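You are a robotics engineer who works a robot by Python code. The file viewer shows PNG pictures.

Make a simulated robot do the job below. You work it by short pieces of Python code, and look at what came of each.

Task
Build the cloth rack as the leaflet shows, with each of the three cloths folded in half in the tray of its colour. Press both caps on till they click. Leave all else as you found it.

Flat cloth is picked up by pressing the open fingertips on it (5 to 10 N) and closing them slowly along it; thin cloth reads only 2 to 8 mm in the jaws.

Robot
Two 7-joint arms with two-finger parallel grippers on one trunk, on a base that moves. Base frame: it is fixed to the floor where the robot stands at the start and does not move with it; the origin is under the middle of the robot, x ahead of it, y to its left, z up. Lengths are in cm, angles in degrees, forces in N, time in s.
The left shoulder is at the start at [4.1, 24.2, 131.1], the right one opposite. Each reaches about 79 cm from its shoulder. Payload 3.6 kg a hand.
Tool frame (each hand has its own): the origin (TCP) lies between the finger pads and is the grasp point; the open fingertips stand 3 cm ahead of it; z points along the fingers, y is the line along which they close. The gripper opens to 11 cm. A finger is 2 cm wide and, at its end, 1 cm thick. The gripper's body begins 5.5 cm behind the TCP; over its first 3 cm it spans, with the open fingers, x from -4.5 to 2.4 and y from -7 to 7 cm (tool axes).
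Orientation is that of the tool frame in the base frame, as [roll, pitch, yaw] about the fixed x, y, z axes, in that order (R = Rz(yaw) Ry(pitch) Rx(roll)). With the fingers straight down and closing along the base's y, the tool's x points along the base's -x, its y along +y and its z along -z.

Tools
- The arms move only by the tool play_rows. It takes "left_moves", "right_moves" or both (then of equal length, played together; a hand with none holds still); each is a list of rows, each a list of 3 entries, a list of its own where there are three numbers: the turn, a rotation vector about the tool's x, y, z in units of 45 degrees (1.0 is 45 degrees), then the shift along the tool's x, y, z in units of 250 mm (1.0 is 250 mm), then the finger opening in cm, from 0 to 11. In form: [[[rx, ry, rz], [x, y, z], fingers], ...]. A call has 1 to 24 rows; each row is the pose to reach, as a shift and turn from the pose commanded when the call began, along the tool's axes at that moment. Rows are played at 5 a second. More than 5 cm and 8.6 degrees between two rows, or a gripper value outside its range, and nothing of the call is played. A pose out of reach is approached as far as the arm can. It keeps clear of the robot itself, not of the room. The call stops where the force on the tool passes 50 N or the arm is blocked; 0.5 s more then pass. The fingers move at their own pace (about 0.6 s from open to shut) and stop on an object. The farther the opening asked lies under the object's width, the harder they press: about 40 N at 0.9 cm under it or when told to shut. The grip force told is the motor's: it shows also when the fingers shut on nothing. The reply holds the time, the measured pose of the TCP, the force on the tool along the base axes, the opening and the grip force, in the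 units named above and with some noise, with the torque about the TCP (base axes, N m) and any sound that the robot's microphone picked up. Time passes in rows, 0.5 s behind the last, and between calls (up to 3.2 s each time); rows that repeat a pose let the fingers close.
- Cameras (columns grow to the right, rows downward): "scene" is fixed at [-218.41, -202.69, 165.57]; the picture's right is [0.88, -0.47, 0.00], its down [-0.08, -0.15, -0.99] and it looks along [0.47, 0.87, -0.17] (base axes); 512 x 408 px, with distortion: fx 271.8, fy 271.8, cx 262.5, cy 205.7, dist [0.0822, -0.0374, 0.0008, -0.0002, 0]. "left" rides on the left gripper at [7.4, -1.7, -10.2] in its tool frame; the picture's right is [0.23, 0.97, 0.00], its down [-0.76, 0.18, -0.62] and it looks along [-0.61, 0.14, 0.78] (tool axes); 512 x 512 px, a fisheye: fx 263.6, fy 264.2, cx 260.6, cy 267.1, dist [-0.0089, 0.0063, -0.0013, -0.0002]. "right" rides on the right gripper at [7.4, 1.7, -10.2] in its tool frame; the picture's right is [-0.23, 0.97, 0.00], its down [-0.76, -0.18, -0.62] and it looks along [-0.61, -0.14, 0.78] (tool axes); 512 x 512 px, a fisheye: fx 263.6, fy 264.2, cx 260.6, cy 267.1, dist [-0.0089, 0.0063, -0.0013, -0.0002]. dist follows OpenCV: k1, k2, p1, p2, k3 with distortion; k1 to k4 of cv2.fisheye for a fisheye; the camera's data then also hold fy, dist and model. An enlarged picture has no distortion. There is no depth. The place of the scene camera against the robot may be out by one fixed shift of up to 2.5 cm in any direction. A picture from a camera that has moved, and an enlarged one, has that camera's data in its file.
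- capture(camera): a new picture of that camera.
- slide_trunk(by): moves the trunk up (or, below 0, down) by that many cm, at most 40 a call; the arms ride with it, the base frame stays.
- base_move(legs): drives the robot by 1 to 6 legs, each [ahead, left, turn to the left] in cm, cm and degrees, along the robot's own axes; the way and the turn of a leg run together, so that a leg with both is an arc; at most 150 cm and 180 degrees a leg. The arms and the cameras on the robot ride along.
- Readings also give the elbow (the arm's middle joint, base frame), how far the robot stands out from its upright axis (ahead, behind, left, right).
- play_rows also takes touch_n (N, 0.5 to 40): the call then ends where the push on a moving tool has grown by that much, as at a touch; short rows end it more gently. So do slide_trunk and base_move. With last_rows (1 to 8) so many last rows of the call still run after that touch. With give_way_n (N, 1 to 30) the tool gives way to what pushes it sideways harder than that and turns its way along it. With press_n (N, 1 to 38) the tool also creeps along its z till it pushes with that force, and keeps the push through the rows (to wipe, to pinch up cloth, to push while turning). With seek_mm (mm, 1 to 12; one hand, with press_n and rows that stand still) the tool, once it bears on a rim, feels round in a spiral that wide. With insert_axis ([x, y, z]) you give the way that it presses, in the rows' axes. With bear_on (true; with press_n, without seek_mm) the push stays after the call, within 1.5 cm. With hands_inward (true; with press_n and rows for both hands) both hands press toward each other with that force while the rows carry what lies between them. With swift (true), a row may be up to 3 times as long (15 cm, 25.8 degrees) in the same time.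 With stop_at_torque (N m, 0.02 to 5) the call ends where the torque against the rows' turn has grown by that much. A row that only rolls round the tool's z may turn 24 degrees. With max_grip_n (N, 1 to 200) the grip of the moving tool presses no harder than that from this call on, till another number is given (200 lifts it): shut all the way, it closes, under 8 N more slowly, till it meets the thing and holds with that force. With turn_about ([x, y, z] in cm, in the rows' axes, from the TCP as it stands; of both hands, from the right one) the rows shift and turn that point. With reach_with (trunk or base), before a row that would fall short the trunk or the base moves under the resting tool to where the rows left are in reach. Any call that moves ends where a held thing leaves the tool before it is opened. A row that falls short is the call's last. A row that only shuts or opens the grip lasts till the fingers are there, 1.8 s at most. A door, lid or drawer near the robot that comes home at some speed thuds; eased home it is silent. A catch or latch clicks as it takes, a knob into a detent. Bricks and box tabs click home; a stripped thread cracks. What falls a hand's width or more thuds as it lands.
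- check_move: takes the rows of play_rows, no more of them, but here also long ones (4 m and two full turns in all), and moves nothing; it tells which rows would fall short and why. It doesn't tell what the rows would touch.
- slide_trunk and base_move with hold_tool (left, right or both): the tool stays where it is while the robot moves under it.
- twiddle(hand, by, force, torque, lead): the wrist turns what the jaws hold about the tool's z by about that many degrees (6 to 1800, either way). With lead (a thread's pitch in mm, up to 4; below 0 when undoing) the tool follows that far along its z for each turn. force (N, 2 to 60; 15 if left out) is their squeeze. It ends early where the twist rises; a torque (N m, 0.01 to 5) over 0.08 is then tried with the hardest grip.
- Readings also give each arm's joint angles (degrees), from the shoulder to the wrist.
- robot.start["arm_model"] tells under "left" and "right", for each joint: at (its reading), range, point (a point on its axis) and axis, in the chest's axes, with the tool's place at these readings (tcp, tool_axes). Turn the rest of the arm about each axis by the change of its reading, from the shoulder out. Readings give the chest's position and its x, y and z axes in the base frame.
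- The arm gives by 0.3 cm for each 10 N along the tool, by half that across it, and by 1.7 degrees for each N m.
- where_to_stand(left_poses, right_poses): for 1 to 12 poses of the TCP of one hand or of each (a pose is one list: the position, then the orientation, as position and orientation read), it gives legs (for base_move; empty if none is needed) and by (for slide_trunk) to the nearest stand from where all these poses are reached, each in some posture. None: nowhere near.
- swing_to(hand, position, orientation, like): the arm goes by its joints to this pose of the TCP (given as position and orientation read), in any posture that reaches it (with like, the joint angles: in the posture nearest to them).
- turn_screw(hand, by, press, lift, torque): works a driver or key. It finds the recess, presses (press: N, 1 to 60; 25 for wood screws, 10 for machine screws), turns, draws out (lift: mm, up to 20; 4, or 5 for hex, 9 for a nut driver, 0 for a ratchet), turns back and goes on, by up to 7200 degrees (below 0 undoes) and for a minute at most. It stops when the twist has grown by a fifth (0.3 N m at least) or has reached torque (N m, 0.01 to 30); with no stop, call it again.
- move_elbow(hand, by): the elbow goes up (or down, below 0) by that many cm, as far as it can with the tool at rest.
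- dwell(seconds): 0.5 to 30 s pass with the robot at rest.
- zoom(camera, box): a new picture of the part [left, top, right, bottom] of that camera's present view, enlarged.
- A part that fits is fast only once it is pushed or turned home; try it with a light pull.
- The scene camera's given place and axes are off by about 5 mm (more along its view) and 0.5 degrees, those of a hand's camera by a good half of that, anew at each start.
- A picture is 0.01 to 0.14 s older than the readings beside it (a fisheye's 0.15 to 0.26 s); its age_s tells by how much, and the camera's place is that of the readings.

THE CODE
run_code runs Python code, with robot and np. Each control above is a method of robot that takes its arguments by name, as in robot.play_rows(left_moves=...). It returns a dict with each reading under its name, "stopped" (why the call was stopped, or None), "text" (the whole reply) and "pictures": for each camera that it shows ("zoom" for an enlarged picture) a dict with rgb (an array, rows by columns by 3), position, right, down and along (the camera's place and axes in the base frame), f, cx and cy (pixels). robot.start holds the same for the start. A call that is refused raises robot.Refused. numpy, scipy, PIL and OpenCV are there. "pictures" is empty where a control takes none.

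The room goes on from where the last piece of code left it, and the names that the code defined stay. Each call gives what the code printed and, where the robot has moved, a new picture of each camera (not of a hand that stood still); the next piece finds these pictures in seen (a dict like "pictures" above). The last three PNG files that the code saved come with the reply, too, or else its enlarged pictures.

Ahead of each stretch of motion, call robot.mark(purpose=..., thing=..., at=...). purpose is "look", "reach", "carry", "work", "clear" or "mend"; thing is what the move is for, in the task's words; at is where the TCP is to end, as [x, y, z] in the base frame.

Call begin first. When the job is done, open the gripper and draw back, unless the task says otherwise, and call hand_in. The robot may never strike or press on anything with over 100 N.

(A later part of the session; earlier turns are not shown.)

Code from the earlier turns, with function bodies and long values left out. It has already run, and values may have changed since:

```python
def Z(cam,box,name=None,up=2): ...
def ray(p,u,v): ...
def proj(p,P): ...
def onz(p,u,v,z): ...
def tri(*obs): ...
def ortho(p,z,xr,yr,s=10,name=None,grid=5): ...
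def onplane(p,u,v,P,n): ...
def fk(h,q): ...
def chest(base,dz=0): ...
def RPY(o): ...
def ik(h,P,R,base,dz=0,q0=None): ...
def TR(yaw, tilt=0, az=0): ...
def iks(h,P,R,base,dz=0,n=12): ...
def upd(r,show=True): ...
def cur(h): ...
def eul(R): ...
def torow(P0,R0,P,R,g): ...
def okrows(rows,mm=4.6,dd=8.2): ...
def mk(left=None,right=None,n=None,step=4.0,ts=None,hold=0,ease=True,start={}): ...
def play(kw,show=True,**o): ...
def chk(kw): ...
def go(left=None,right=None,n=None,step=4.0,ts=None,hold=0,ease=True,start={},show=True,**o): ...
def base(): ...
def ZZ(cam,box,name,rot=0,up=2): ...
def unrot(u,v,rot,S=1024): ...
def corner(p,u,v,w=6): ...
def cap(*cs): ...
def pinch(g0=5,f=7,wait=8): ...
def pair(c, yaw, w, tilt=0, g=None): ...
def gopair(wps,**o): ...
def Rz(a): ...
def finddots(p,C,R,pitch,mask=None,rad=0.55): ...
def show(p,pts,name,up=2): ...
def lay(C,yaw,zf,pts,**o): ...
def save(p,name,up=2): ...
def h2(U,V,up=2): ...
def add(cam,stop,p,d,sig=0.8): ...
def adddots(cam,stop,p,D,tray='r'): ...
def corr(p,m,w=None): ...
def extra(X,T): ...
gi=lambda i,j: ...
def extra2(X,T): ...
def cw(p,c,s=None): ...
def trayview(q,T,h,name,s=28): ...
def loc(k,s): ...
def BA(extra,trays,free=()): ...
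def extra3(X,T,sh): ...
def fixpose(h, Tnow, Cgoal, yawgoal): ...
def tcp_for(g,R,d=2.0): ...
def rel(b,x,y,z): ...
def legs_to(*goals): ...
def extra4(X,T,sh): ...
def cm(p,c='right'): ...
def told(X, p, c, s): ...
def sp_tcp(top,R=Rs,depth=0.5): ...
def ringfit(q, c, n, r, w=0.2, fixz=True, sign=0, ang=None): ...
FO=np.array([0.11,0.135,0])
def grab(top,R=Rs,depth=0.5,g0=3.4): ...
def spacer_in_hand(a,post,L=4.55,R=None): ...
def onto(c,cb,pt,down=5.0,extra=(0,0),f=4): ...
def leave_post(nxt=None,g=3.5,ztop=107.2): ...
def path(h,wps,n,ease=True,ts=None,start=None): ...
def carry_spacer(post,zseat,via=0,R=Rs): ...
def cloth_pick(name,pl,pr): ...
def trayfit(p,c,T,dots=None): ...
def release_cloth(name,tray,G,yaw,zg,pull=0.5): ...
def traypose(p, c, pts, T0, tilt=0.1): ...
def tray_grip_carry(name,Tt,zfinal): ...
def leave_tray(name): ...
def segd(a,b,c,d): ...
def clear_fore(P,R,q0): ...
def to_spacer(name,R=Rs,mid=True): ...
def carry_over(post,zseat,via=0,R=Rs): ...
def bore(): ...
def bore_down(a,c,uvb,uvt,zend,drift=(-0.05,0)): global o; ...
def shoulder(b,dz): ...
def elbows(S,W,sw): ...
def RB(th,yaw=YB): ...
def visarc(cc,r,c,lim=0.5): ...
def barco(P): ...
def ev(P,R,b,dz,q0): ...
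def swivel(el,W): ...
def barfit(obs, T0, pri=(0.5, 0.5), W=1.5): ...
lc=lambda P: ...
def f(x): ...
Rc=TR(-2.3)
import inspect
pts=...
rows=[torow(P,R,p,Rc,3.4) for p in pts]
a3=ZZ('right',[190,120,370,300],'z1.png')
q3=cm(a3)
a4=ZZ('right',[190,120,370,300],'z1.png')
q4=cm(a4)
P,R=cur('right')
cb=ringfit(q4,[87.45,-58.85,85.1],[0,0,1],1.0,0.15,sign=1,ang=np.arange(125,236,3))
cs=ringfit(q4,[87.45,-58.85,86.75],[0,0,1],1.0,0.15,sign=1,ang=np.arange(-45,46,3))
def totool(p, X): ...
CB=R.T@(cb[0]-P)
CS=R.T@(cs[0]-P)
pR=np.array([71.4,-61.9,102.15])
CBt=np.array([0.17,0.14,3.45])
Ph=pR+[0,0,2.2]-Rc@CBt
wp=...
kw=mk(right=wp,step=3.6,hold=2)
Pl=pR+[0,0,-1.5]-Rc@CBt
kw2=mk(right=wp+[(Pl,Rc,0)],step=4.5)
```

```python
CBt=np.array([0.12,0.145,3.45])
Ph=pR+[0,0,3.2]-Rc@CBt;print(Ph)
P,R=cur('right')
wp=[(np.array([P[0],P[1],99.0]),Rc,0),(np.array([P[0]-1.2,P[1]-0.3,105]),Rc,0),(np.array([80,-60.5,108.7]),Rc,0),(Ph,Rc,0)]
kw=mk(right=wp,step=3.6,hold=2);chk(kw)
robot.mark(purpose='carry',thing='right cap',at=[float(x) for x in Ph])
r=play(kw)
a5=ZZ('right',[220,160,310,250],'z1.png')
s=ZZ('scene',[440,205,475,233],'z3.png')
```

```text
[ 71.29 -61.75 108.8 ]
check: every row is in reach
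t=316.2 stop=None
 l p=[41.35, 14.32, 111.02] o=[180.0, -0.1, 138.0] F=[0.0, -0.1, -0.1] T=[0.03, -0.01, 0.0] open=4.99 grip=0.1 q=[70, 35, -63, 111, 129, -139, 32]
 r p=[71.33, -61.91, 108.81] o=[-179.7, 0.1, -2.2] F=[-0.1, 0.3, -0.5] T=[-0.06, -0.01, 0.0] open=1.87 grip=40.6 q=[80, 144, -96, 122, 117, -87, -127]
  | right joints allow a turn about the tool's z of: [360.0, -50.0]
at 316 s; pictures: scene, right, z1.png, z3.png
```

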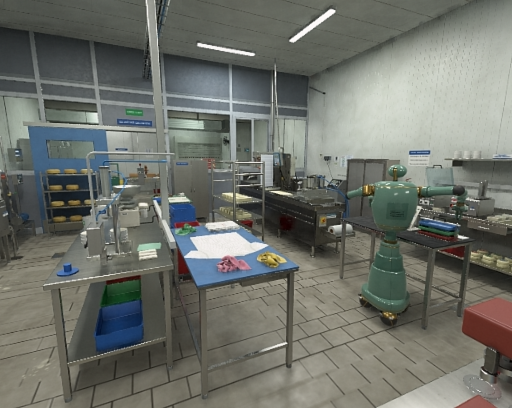

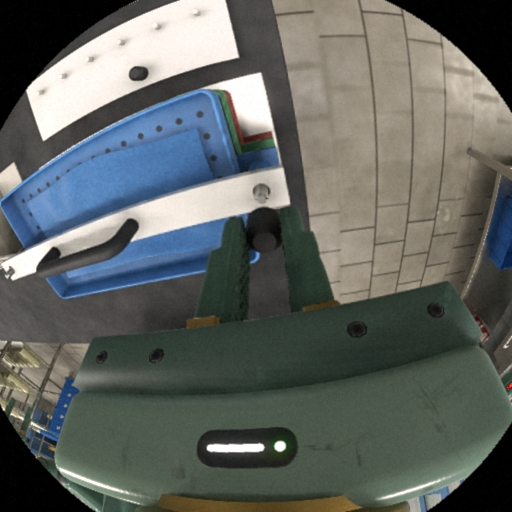

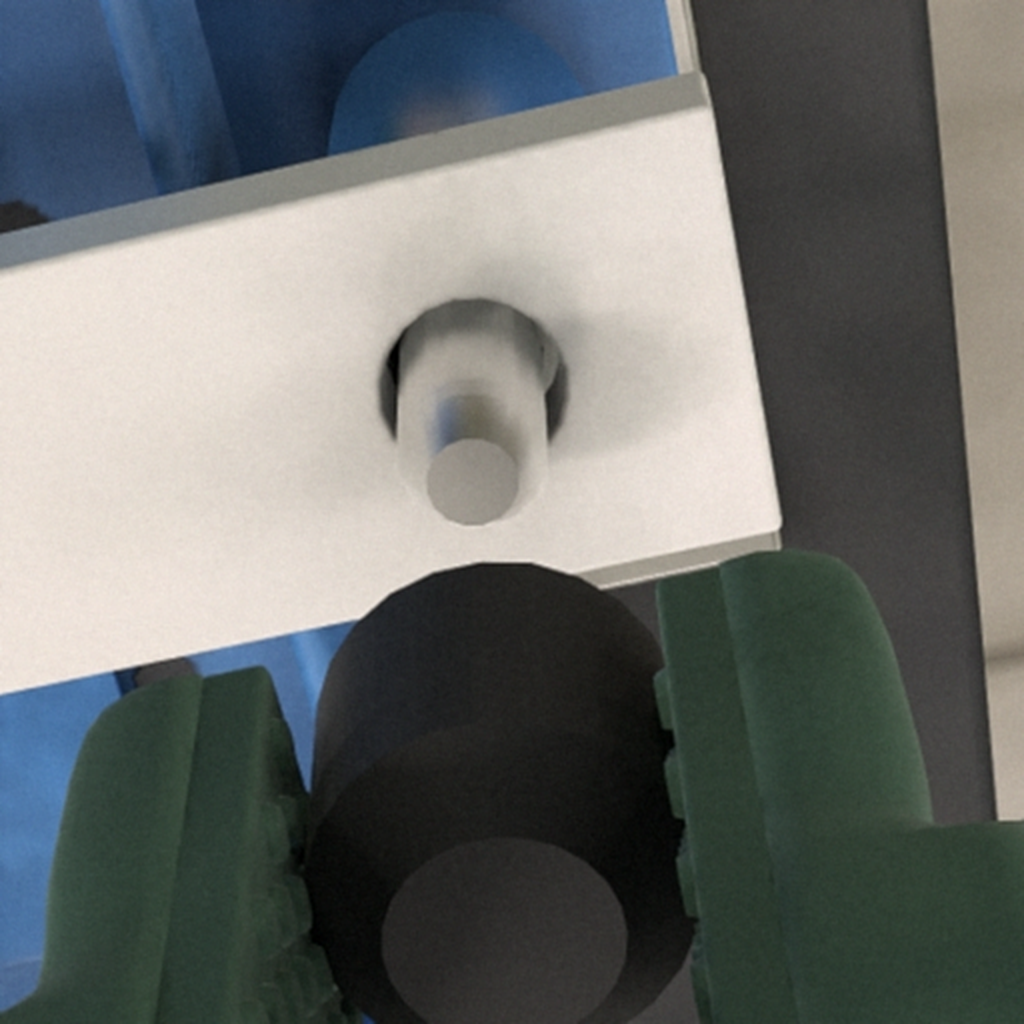

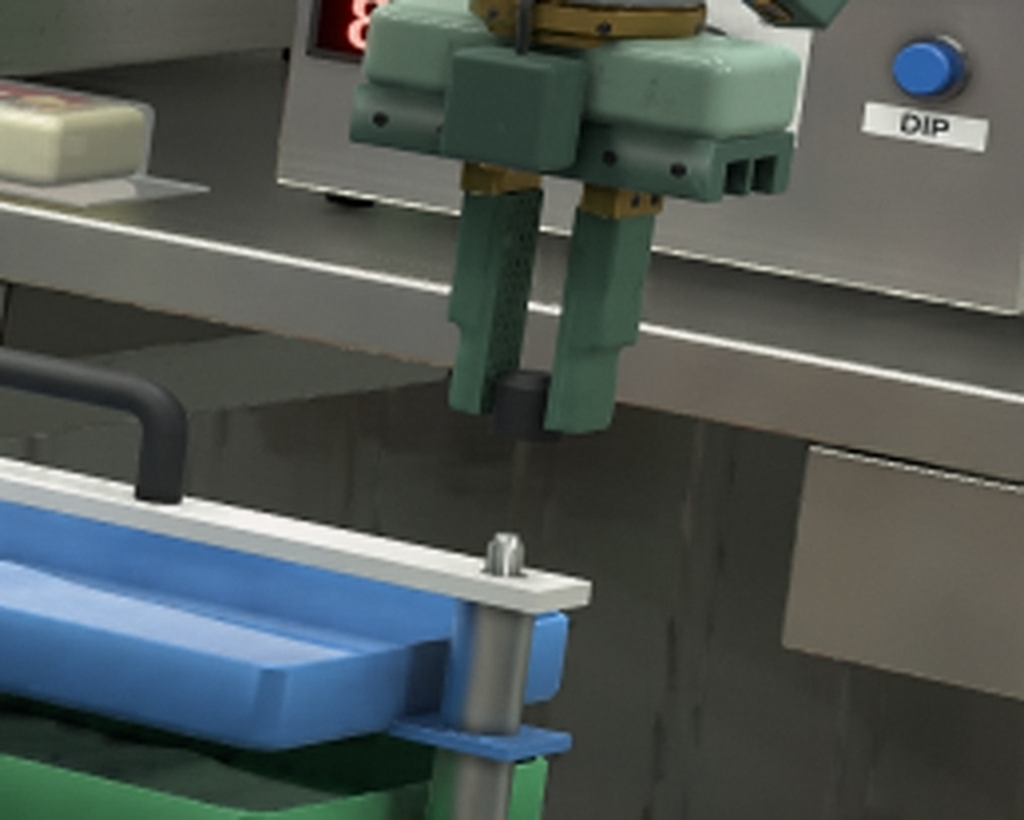

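```python
q5=cm(a5);P,R=cur('right')
for z in (101.9,102.1,102.3):
    c=onz(q5,*h2(472,482),z);print(z,c,ringfit(q5,c,[0,0,1],0.3,0.06,sign=1))
cbw=P+R@CBt;print('cap bottom',cbw)
n=-R[:,2]
print(ringfit(q5,cbw,n,1.0,0.15,sign=1,ang=np.arange(125,236,3)))
print(ringfit(q5,cbw+2.1*n,n,0.6,0.12,sign=-1,ang=np.arange(60,300,3)))
# bar hole
for z in (100.6,100.8):
    c=onz(q5,*h2(473,385),z);print('hole',ringfit(q5,c,[0,0,1],0.68,0.1,sign=1,ang=np.arange(75,286,3)))
# scene view
show(s,[proj(s,cbw),proj(s,[71.4,-61.9,102.15])],'z2.png')
print(s['position'],s['right'],s['along'],s['f'])
s2=ZZ('scene',[451,215,465,229],'z3.png')
```

```text
101.9 [ 71.42 -61.89 101.9 ] (array([ 71.45, -61.9 , 101.9 ]), np.float64(0.32126264018287465), 0.012959030276631561)
102.1 [ 71.51 -61.91 102.1 ] (array([ 71.53, -61.92, 102.1 ]), np.float64(0.3173644302719439), 0.012166155017992064)
102.3 [ 71.59 -61.93 102.3 ] (array([ 71.62, -61.94, 102.3 ]), np.float64(0.3133720689579786), 0.012856961560323732)
cap bottom [ 71.44 -62.04 105.36]
(array([ 71.45, -62.04, 105.36]), np.float64(1.010482581407587), 0.002399682683295268)
(array([ 71.43, -62.04, 107.46]), np.float64(0.6052561240487055), 0.001991270776912746)
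hole (array([ 71.5 , -61.92, 100.6 ]), np.float64(0.6511994970679633), 0.004206248818734326)
hole (array([ 71.58, -61.94, 100.8 ]), np.float64(0.6437758572818633), 0.0050848713821168845)
[-218.41 -202.69  165.57] [ 0.88 -0.47  0.  ] [ 0.47  0.87 -0.17] 4079.9
at 316 s; pictures: z2.png, z3.png
```

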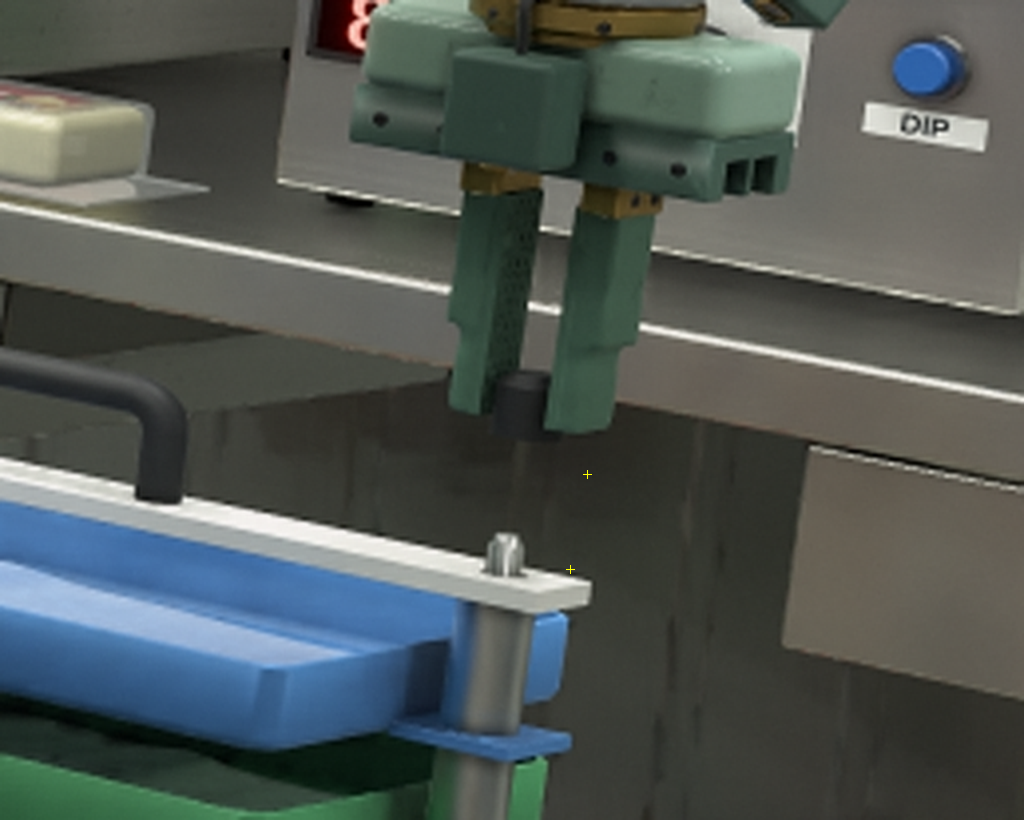

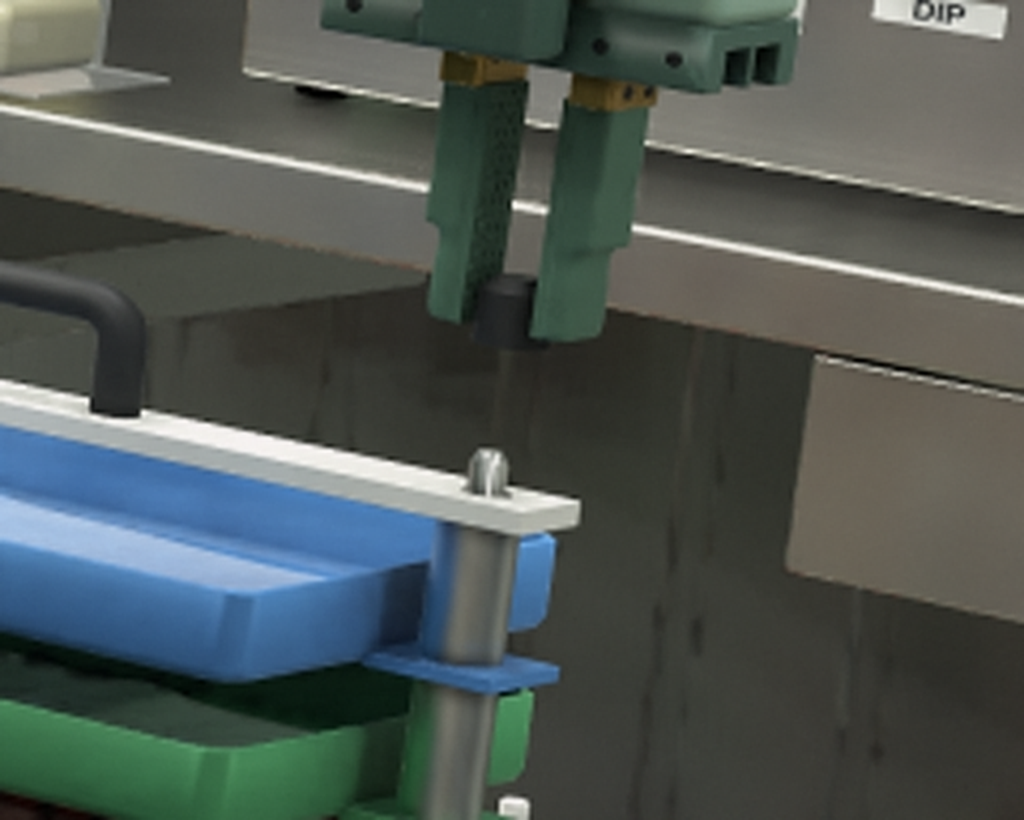

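```python
tipR=np.array([71.47,-61.91,101.97])
P,R=cur('right')
Pt=tipR-Rc@CBt
robot.mark(purpose='carry',thing='right cap',at=[float(x) for x in Pt+[0,0,-1.0]])
d=Pt+[0,0,0.45]-P; d[1]*=0.6
r=go(right=[(P+d,R,0)],n=4,touch_n=5)
P,R=cur('right');print('cap bottom',P+R@CBt)
e=tipR-(P+R@CBt);print(e)
if r['stopped'] is None and np.hypot(*e[:2])<0.3:
    rows=[torow(P,R,P+np.array([e[0]*f,e[1]*f,dz]),R,0) for f,dz in [(0.9,-0.2),(1,-0.5),(1,-0.8),(1,-1.1),(1,-1.4),(1,-1.7),(1,-1.9)]]
    r=play({'right_moves':rows},touch_n=5)
    P,R=cur('right');print('cap bottom',P+R@CBt)
a6=ZZ('right',[220,160,310,250],'z1.png')
s=ZZ('scene',[440,205,475,233],'z3.png')
```

```text
t=317.9 stop=None
 l p=[41.35, 14.32, 111.02] o=[180.0, -0.1, 138.0] F=[0.0, -0.1, -0.1] T=[0.02, 0.0, 0.01] open=4.99 grip=0.1 q=[70, 35, -63, 111, 129, -139, 32]
 r p=[71.36, -61.77, 105.88] o=[-179.7, 0.1, -2.2] F=[-0.4, 0.4, -0.5] T=[-0.05, -0.05, 0.0] open=1.87 grip=39.9 q=[83, 142, -102, 121, 112, -83, -127]
  | right joints allow a turn about the tool's z of: [360.0, -50.0]
cap bottom [ 71.47 -61.9  102.43]
[ 0.   -0.01 -0.46]
t=319.9 stop=stopped in row 7 (right hand): the force on the tool changed by as much as was asked; the commanded pose now lies on the row's line, as far along as the tool got
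 l p=[41.33, 14.33, 111.03] o=[179.9, -0.1, 138.0] F=[-0.1, 0.1, 0.0] T=[-0.01, 0.0, 0.01] open=4.99 grip=0.1 q=[70, 35, -63, 111, 129, -139, 32]
 r p=[71.32, -61.75, 104.32] o=[-179.8, 0.1, -2.3] F=[-0.9, 0.4, 0.9] T=[-0.08, -0.04, 0.0] open=1.87 grip=40.1 q=[85, 141, -105, 121, 109, -82, -127]
  | right joints allow a turn about the tool's z of: [360.0, -50.0]
  | stopped in row 7 (right hand): the force on the tool changed by as much as was asked; the commanded pose now lies on the row's line, as far along as the tool got
cap bottom [ 71.43 -61.89 100.87]
at 320 s; pictures: scene, right, z1.png, z3.png
```

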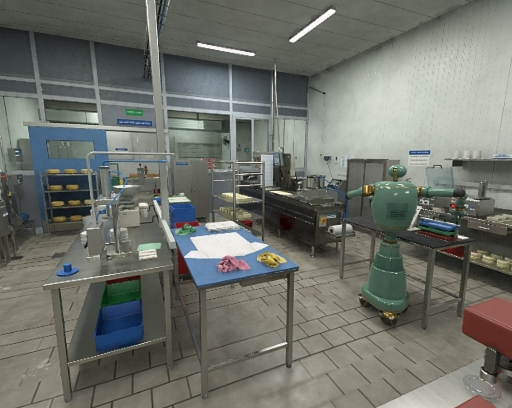

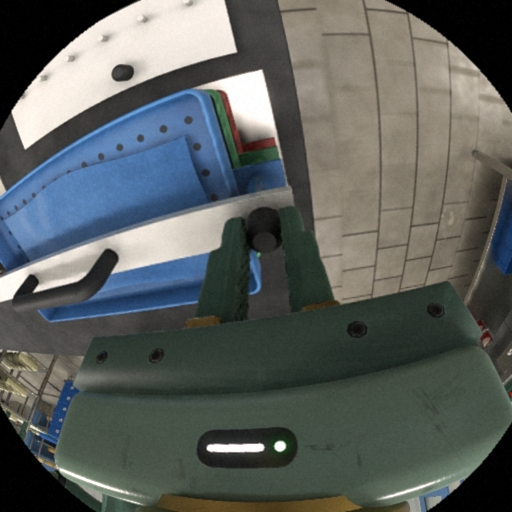

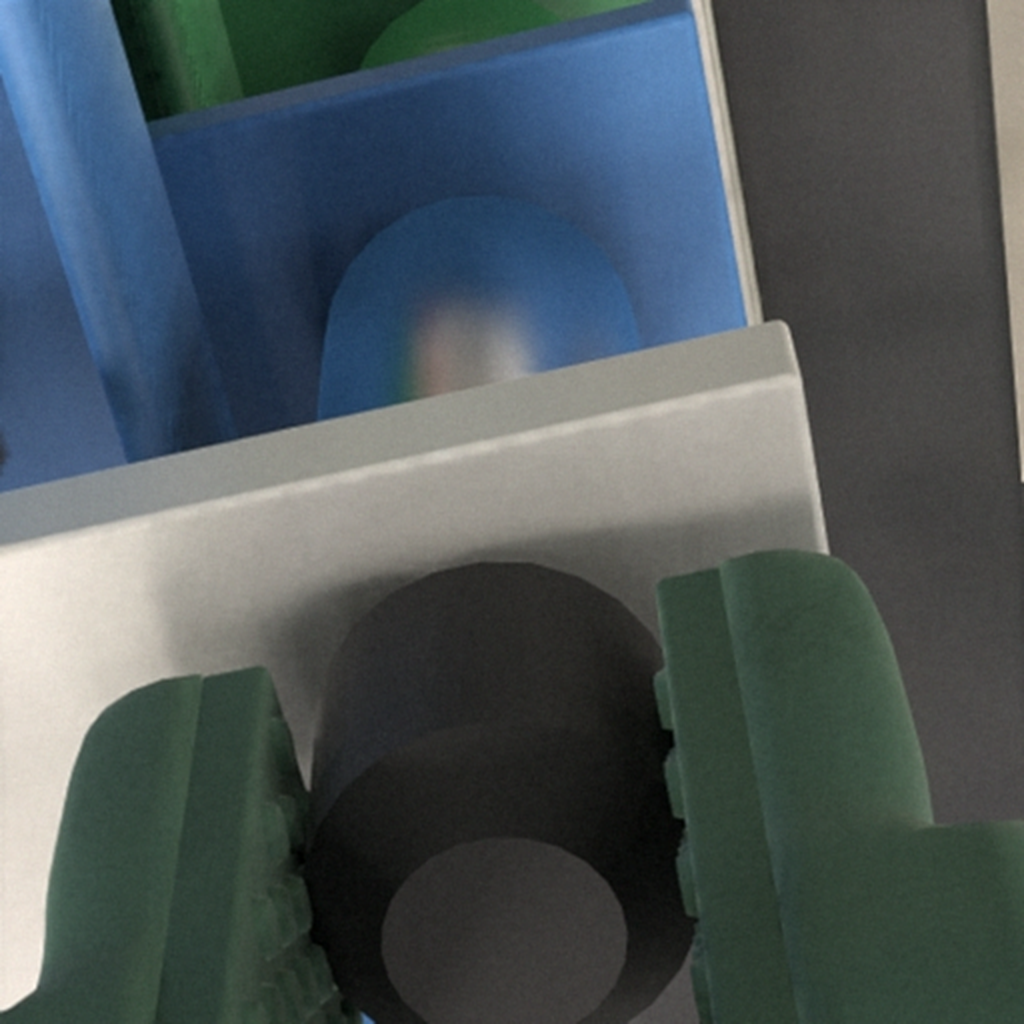

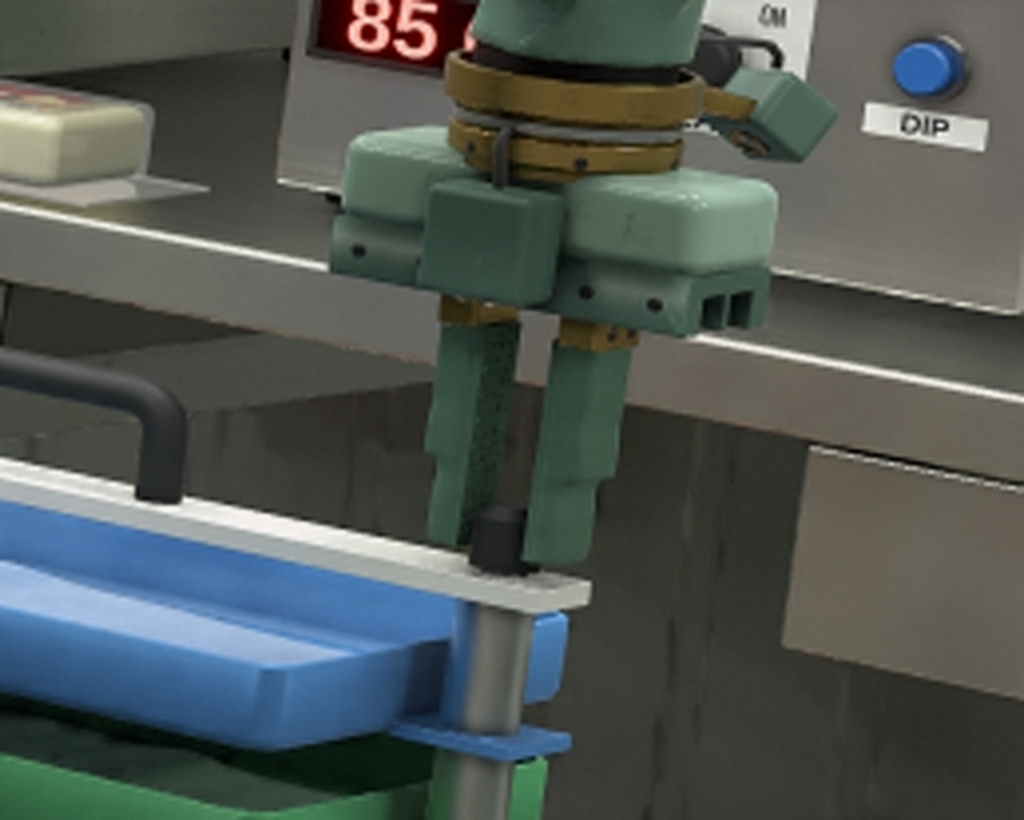

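```python
P,R=cur('right')
robot.mark(purpose='work',thing='right cap',at=[float(x) for x in P+[0,0,-0.3]])
r=play({'right_moves':[[[0,0,0],[0,0,0],0.0]]*6},press_n=34)
print(r['text'])
P,R=cur('right');print('cap bottom',P+R@CBt)
a7=ZZ('right',[220,160,310,250],'z1.png')
s=ZZ('scene',[440,205,475,233],'z3.png')
```

```text
t=321.5 stop=None
 l p=[41.13, 14.4, 111.0] o=[179.9, 0.0, 138.0] F=[0.1, 0.1, -0.1] T=[-0.01, 0.02, 0.0] open=4.99 grip=0.1 q=[70, 35, -63, 111, 129, -139, 32]
 r p=[71.29, -61.74, 103.79] o=[-179.9, -0.2, -2.3] F=[-2.0, -0.4, 27.7] T=[-0.11, 0.02, -0.04] open=1.89 grip=40.2 q=[85, 141, -106, 120, 108, -81, -127]
  | right joints allow a turn about the tool's z of: [360.0, -50.0]
  | heard: snap
clock: 321.5
left_position: [41.13, 14.4, 111.0]
left_orientation: [179.9, 0.0, 138.0]
left_force: [0.1, 0.1, -0.1]
left_mean force: [0.0, 0.1, 0.0]
left_ft_torque: [-0.01, 0.02, 0.0]
left_opening: 4.99
left_grasp_force: 0.1
left_joint angles: [70.4, 35.1, -63.4, 110.7, 129.2, -138.6, 32.1]
left_elbow: [14.58, 21.59, 121.71]
right_position: [71.29, -61.74, 103.79]
right_orientation: [-179.9, -0.2, -2.3]
right_force: [-2.0, -0.4, 27.7]
right_mean force: [-1.68, 0.02, 23.38]
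right_ft_torque: [-0.11, 0.02, -0.04]
right_opening: 1.89
right_grasp_force: 40.2
right_joint angles: [85.2, 140.8, -105.9, 120.0, 108.0, -80.9, -127.4]
right_elbow: [46.3, -71.5, 133.5]
right joints allow a turn about the tool's z of: [360.0, -50.0]
trunk travel left (down, up): [-42.5, 33.8]
robot x, y, heading: [24.34, -27.1, 47.7]
stands out: [48.0, 33.0, 47.0, 67.0]
chest position: [25.58, -25.4, 131.15]
chest axes: [[0.6704, 0.7396, -0.0586], [-0.741, 0.6715, -0.0021], [0.0377, 0.0448, 0.9983]]
heard: snap
cap bottom [ 71.42 -61.88 100.34]
at 321 s; pictures: scene, right, z1.png, z3.png
```

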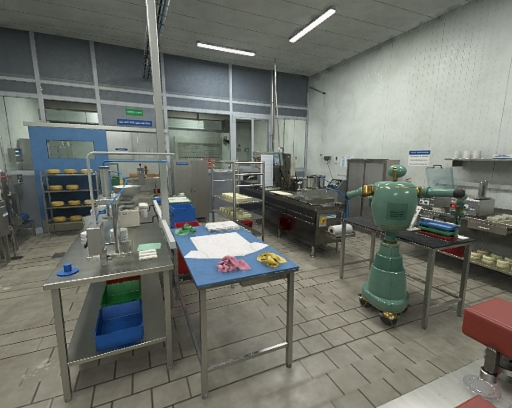

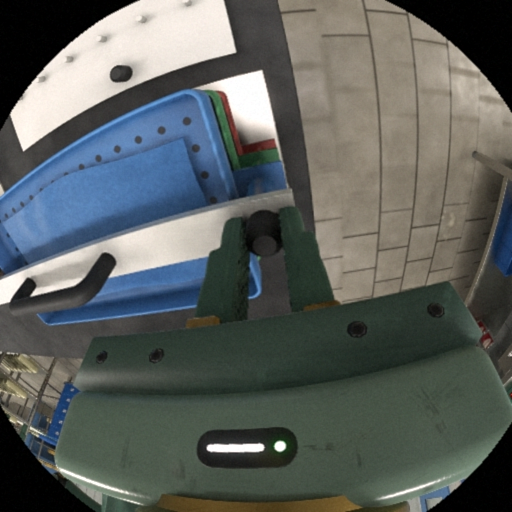

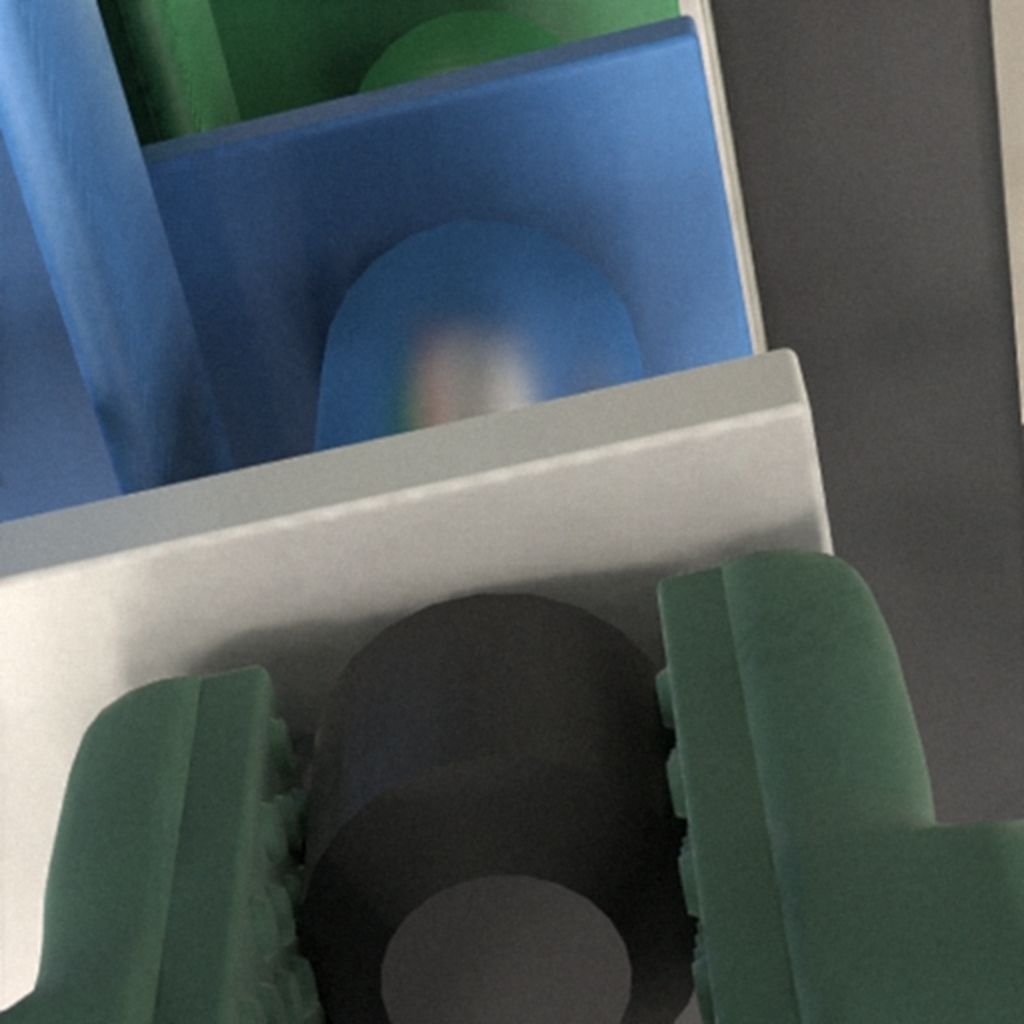

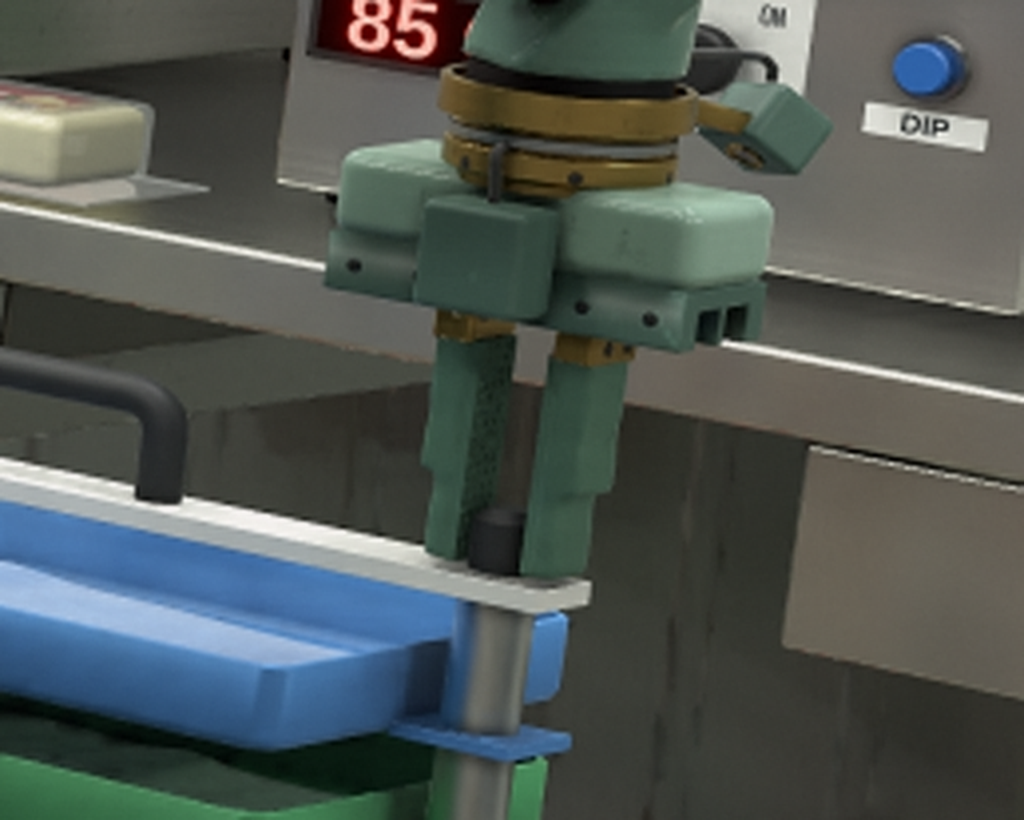

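```python
r=upd(robot.dwell(seconds=0.5))
print(r['right_mean force'] if 'right_mean force' in r else r.keys())
```

```text
t=322.0 stop=None
 l p=[41.13, 14.41, 111.01] o=[179.9, 0.0, 138.0] F=[-0.3, 0.1, 0.0] T=[-0.01, -0.03, 0.0] open=4.99 grip=0.2 q=[70, 35, -63, 111, 129, -139, 32]
 r p=[71.29, -61.74, 103.79] o=[-179.9, -0.2, -2.3] F=[-2.2, -1.0, 27.4] T=[-0.14, 0.03, -0.03] open=1.87 grip=39.9 q=[85, 141, -106, 120, 108, -81, -128]
[-2.21, -0.98, 27.52]
at 322 s; pictures: scene
```

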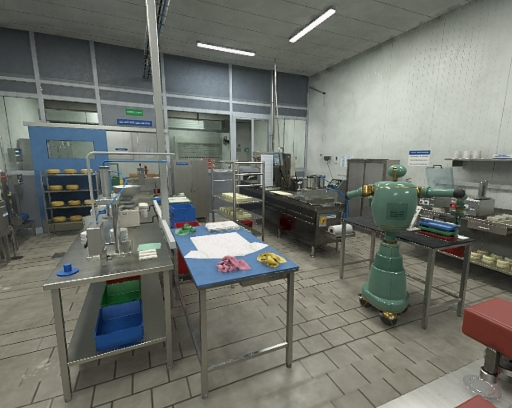

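```python
P,R=cur('right')
robot.mark(purpose='work',thing='right cap',at=[float(x) for x in P+[0,0,0.15]])
r=play({'right_moves':[[[0,0,0],[0,0,-dz/25],0.0] for dz in (0.4,0.8,1.0,1.0)]})
print(r['right_mean force'])
```

```text
t=322.8 stop=None
 l p=[41.29, 14.32, 111.06] o=[180.0, -0.1, 138.0] F=[-0.2, 0.2, -0.2] T=[-0.02, -0.02, 0.01] open=4.99 grip=0.1 q=[71, 35, -63, 111, 129, -139, 32]
 r p=[71.3, -61.74, 103.79] o=[-179.8, 0.0, -2.3] F=[-2.5, 2.1, 0.0] T=[-0.13, -0.05, -0.02] open=1.87 grip=40.1 q=[85, 141, -106, 120, 108, -81, -128]
  | right joints allow a turn about the tool's z of: [360.0, -50.0]
Traceback (most recent call last):
  File "code121", line 4, in <module>
    print(r['right_mean force'])
          ~^^^^^^^^^^^^^^^^^^^^
KeyError: 'right_mean force'
at 323 s; pictures: scene
```

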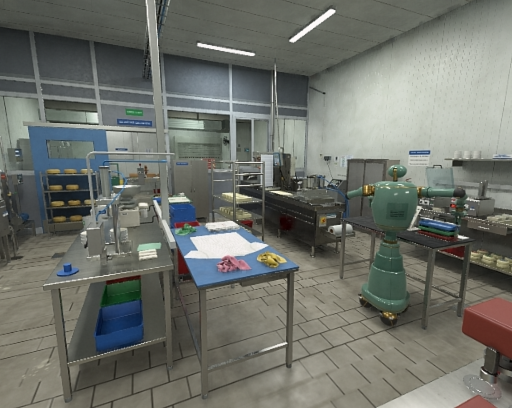

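```python
r=play({'right_moves':[[[0,0,0],[0,0,-dz/25],0.0] for dz in (0.1,0.17,0.17)]})
print(r['text'][-200:])
```

```text
t=323.5 stop=None
 l p=[41.3, 14.32, 111.05] o=[180.0, -0.1, 138.0] F=[-0.2, 0.1, -0.1] T=[-0.01, -0.02, 0.01] open=4.99 grip=0.2 q=[70, 35, -63, 111, 129, -139, 32]
 r p=[71.3, -61.74, 103.79] o=[-179.8, 0.1, -2.3] F=[-2.9, 2.4, -2.3] T=[-0.17, -0.06, -0.03] open=1.87 grip=40.2 q=[85, 141, -106, 120, 108, -81, -127]
  | right joints allow a turn about the tool's z of: [360.0, -50.0]
heading: [24.34, -27.1, 47.7]
stands out: [48.0, 33.0, 47.0, 67.0]
chest position: [25.81, -25.52, 131.12]
chest axes: [[0.6702, 0.7398, -0.0592], [-0.7411, 0.6714, -0.0001], [0.0396, 0.0439, 0.9982]]
at 324 s; pictures: scene
```

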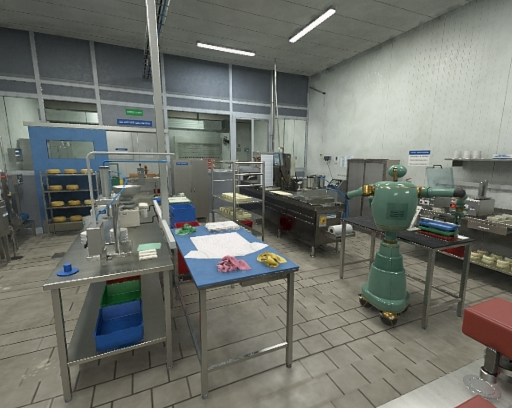

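```python
r=play({'right_moves':[[[0,0,0],[0,0,-dz/25],0.0] for dz in (0.13,0.13)]})
P,R=cur('right')
k1=np.array([86.37,-50.58,88.6])
Ph1=k1-Rc@np.array(FO)+np.array([0.25,0,3.6])
wp=[(P+[0,0,2.6],Rc,3.4),(np.array([78,-58.5,106.5]),Rc,3.4),(np.array([86.0,-52.0,103.8]),Rc,3.4),(np.array([Ph1[0]+0.2,Ph1[1],99]),Rc,3.4),(Ph1,Rc,3.4)]
kw=mk(right=wp,step=3.4,hold=1);print(len(kw['right_moves']));chk(kw)
for row in kw['right_moves']: print(np.round(P+R@np.array(row[1])*25,2))
```

```text
t=324.0 stop=None
 l p=[41.34, 14.28, 111.05] o=[180.0, -0.1, 138.0] F=[-0.2, 0.2, -0.2] T=[-0.03, -0.02, 0.01] open=4.99 grip=0.0 q=[70, 35, -63, 111, 129, -139, 32]
 r p=[71.31, -61.75, 103.79] o=[-179.8, 0.1, -2.3] F=[-2.9, 2.8, -7.9] T=[-0.16, -0.09, -0.03] open=1.87 grip=40.4 q=[84, 141, -106, 120, 108, -81, -127]
  | right joints allow a turn about the tool's z of: [360.0, -50.0]
16
check: every row is in reach
[ 71.31 -61.75 105.16]
[ 71.37 -61.72 106.41]
[ 73.2  -60.91 106.47]
[ 76.21 -59.48 106.5 ]
[ 78.7  -58.06 106.48]
[ 81.07 -56.42 106.16]
[ 83.37 -54.64 105.53]
[ 85.18 -53.   104.64]
[ 86.11 -51.79 103.53]
[ 86.58 -50.78 101.14]
[ 86.72 -50.44  98.42]
[ 86.7  -50.44  95.87]
[ 86.62 -50.44  93.79]
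[ 86.54 -50.44  92.56]
[ 86.52 -50.44  92.2 ]
[ 86.52 -50.44  92.2 ]
at 324 s; pictures: scene
```

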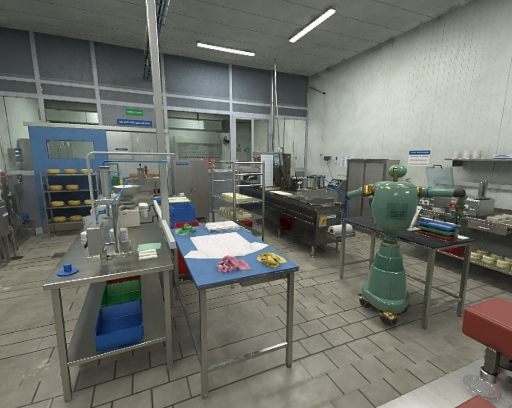

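```python
P,R=cur('right')
robot.mark(purpose='clear',thing='right cap',at=[float(x) for x in P+[0,0,2.6]])
r=play({'right_moves':[[[0,0,0],[0,0,0.2/25],3.4]]*2})
P,R=cur('right')
Ph1=k1-Rc@np.array(FO)+np.array([0.55,0,3.6])
wp=[(P+[0,0,2.9],Rc,3.4),(np.array([78,-58.5,106.8]),Rc,3.4),(np.array([86.2,-52.0,103.8]),Rc,3.4),(np.array([Ph1[0]+0.2,Ph1[1],99]),Rc,3.4),(Ph1,Rc,3.4)]
kw=mk(right=wp,step=3.4,hold=1)
robot.mark(purpose='reach',thing='left cap',at=[float(x) for x in Ph1])
r=play(kw)
a=ZZ('right',[190,120,330,260],'z1.png')
s=ZZ('scene',[425,205,475,245],'z3.png')
```

```text
t=324.7 stop=None
 l p=[41.33, 14.3, 111.03] o=[180.0, -0.1, 138.0] F=[-0.1, 0.2, -0.2] T=[-0.03, -0.01, 0.01] open=4.99 grip=0.1 q=[70, 35, -63, 111, 129, -139, 32]
 r p=[71.37, -61.87, 103.85] o=[-179.9, 0.1, -2.1] F=[-0.2, 0.5, -0.1] T=[-0.07, -0.02, 0.0] open=3.39 grip=0.0 q=[84, 141, -106, 120, 109, -81, -128]
  | right joints allow a turn about the tool's z of: [360.0, -50.0]
t=328.0 stop=None
 l p=[41.35, 14.3, 110.99] o=[180.0, -0.1, 138.0] F=[0.0, 0.1, 0.0] T=[0.0, 0.0, 0.0] open=4.99 grip=0.2 q=[70, 35, -63, 111, 129, -139, 32]
 r p=[86.82, -50.34, 92.17] o=[-179.9, 0.0, -2.0] F=[-0.3, 0.4, -0.1] T=[-0.06, -0.01, 0.0] open=3.39 grip=0.1 q=[74, 95, -112, 88, 109, -57, -124]
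  | right joints allow a turn about the tool's z of: [290.0, -40.0]
at 328 s; pictures: scene, right, z1.png, z3.png
```

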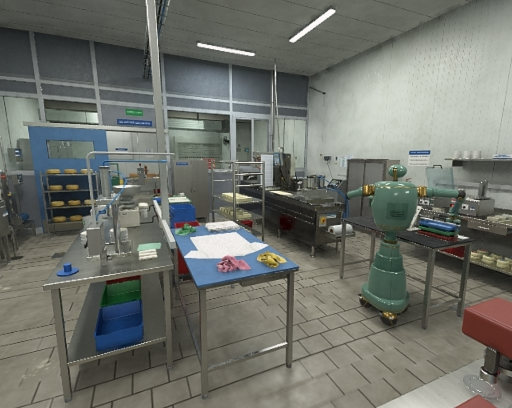

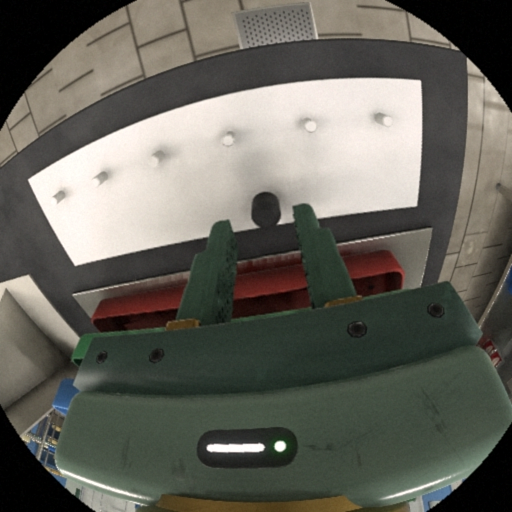

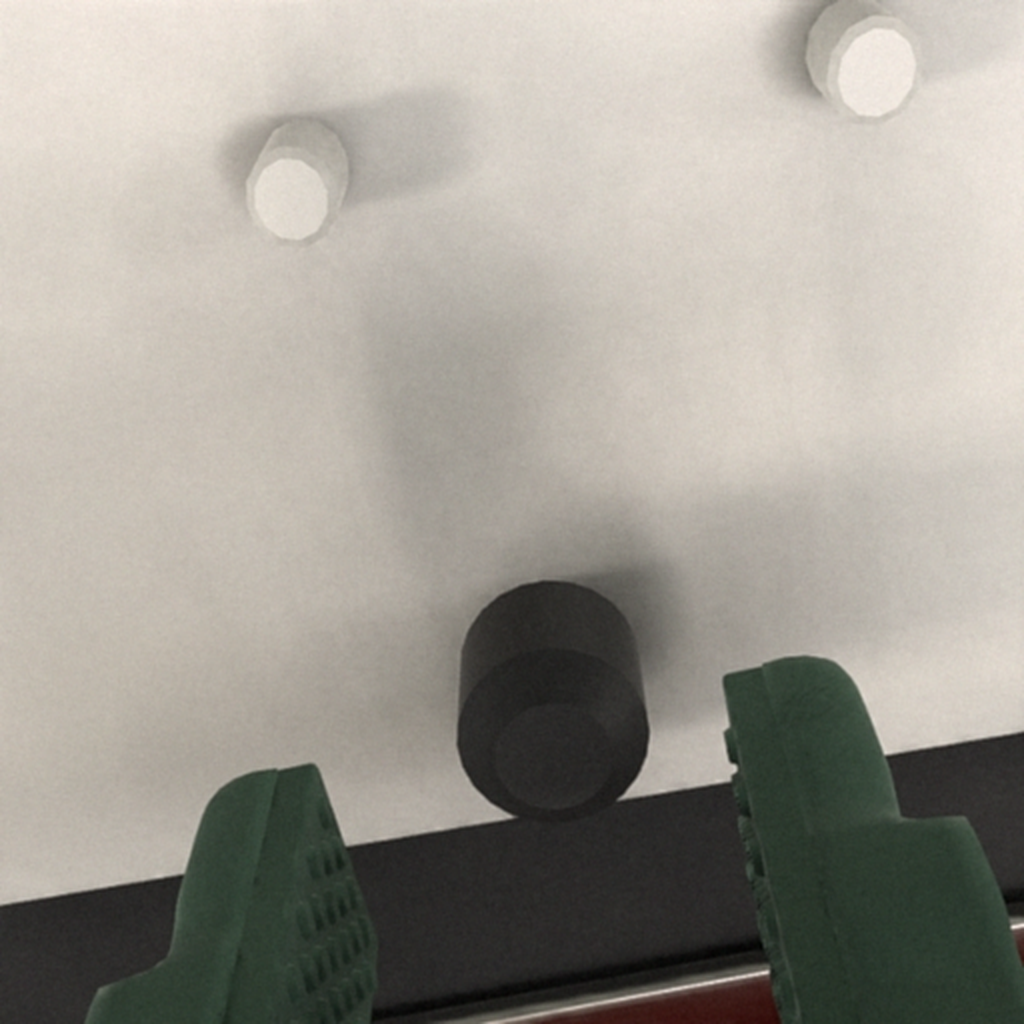

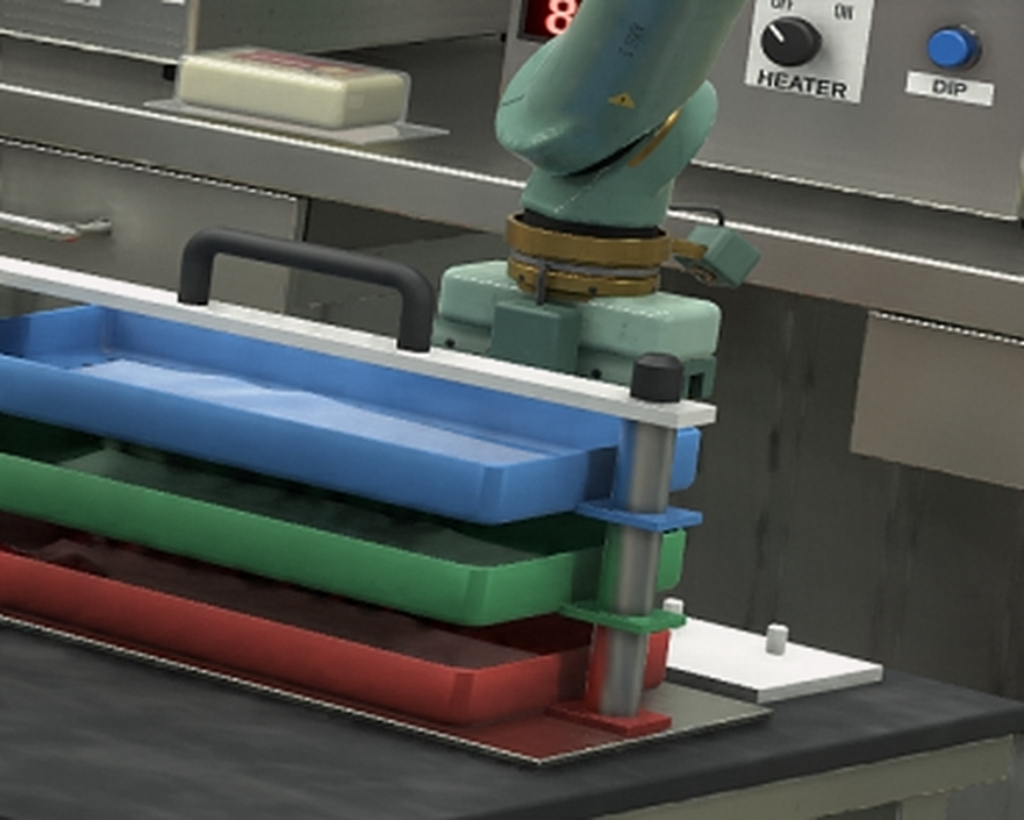

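```python
q=cm(a)
c=ringfit(q,onz(q,*h2(553,733),86.75)*[1,1,0]+[0,0,85.1],[0,0,1],1.0,0.15,sign=1,ang=np.arange(110,251,4));print(c)
K1=np.array([c[0][0],c[0][1],88.5])
Pg=K1-Rc@np.array(FO)+np.array([0.12,0,0]);print(Pg)
assert np.hypot(*(K1[:2]-k1[:2]))<0.4
robot.mark(purpose='reach',thing='left cap',at=[float(x) for x in Pg])
kw=mk(right=[(np.array([Pg[0],Pg[1],90.6]),Rc,3.4),(Pg,Rc,3.4)],n=5)
r=play(kw,touch_n=6)
a3=ZZ('right',[190,120,370,300],'z1.png')
```

```text
(array([ 86.43, -50.51,  85.1 ]), np.float64(0.9887363371382419), 0.0032732060039579736)
[ 86.45 -50.37  88.5 ]
t=330.0 stop=None
 l p=[41.34, 14.29, 110.99] o=[180.0, -0.1, 138.0] F=[0.1, 0.2, -0.2] T=[-0.01, 0.01, 0.0] open=4.99 grip=0.0 q=[70, 35, -63, 111, 129, -139, 32]
 r p=[86.47, -50.47, 88.48] o=[180.0, 0.0, -2.5] F=[-0.4, 0.3, -0.2] T=[-0.05, -0.04, 0.0] open=3.39 grip=0.1 q=[70, 90, -116, 83, 110, -48, -128]
  | right joints allow a turn about the tool's z of: [300.0, -40.0]
at 330 s; pictures: scene, right, z1.png
```

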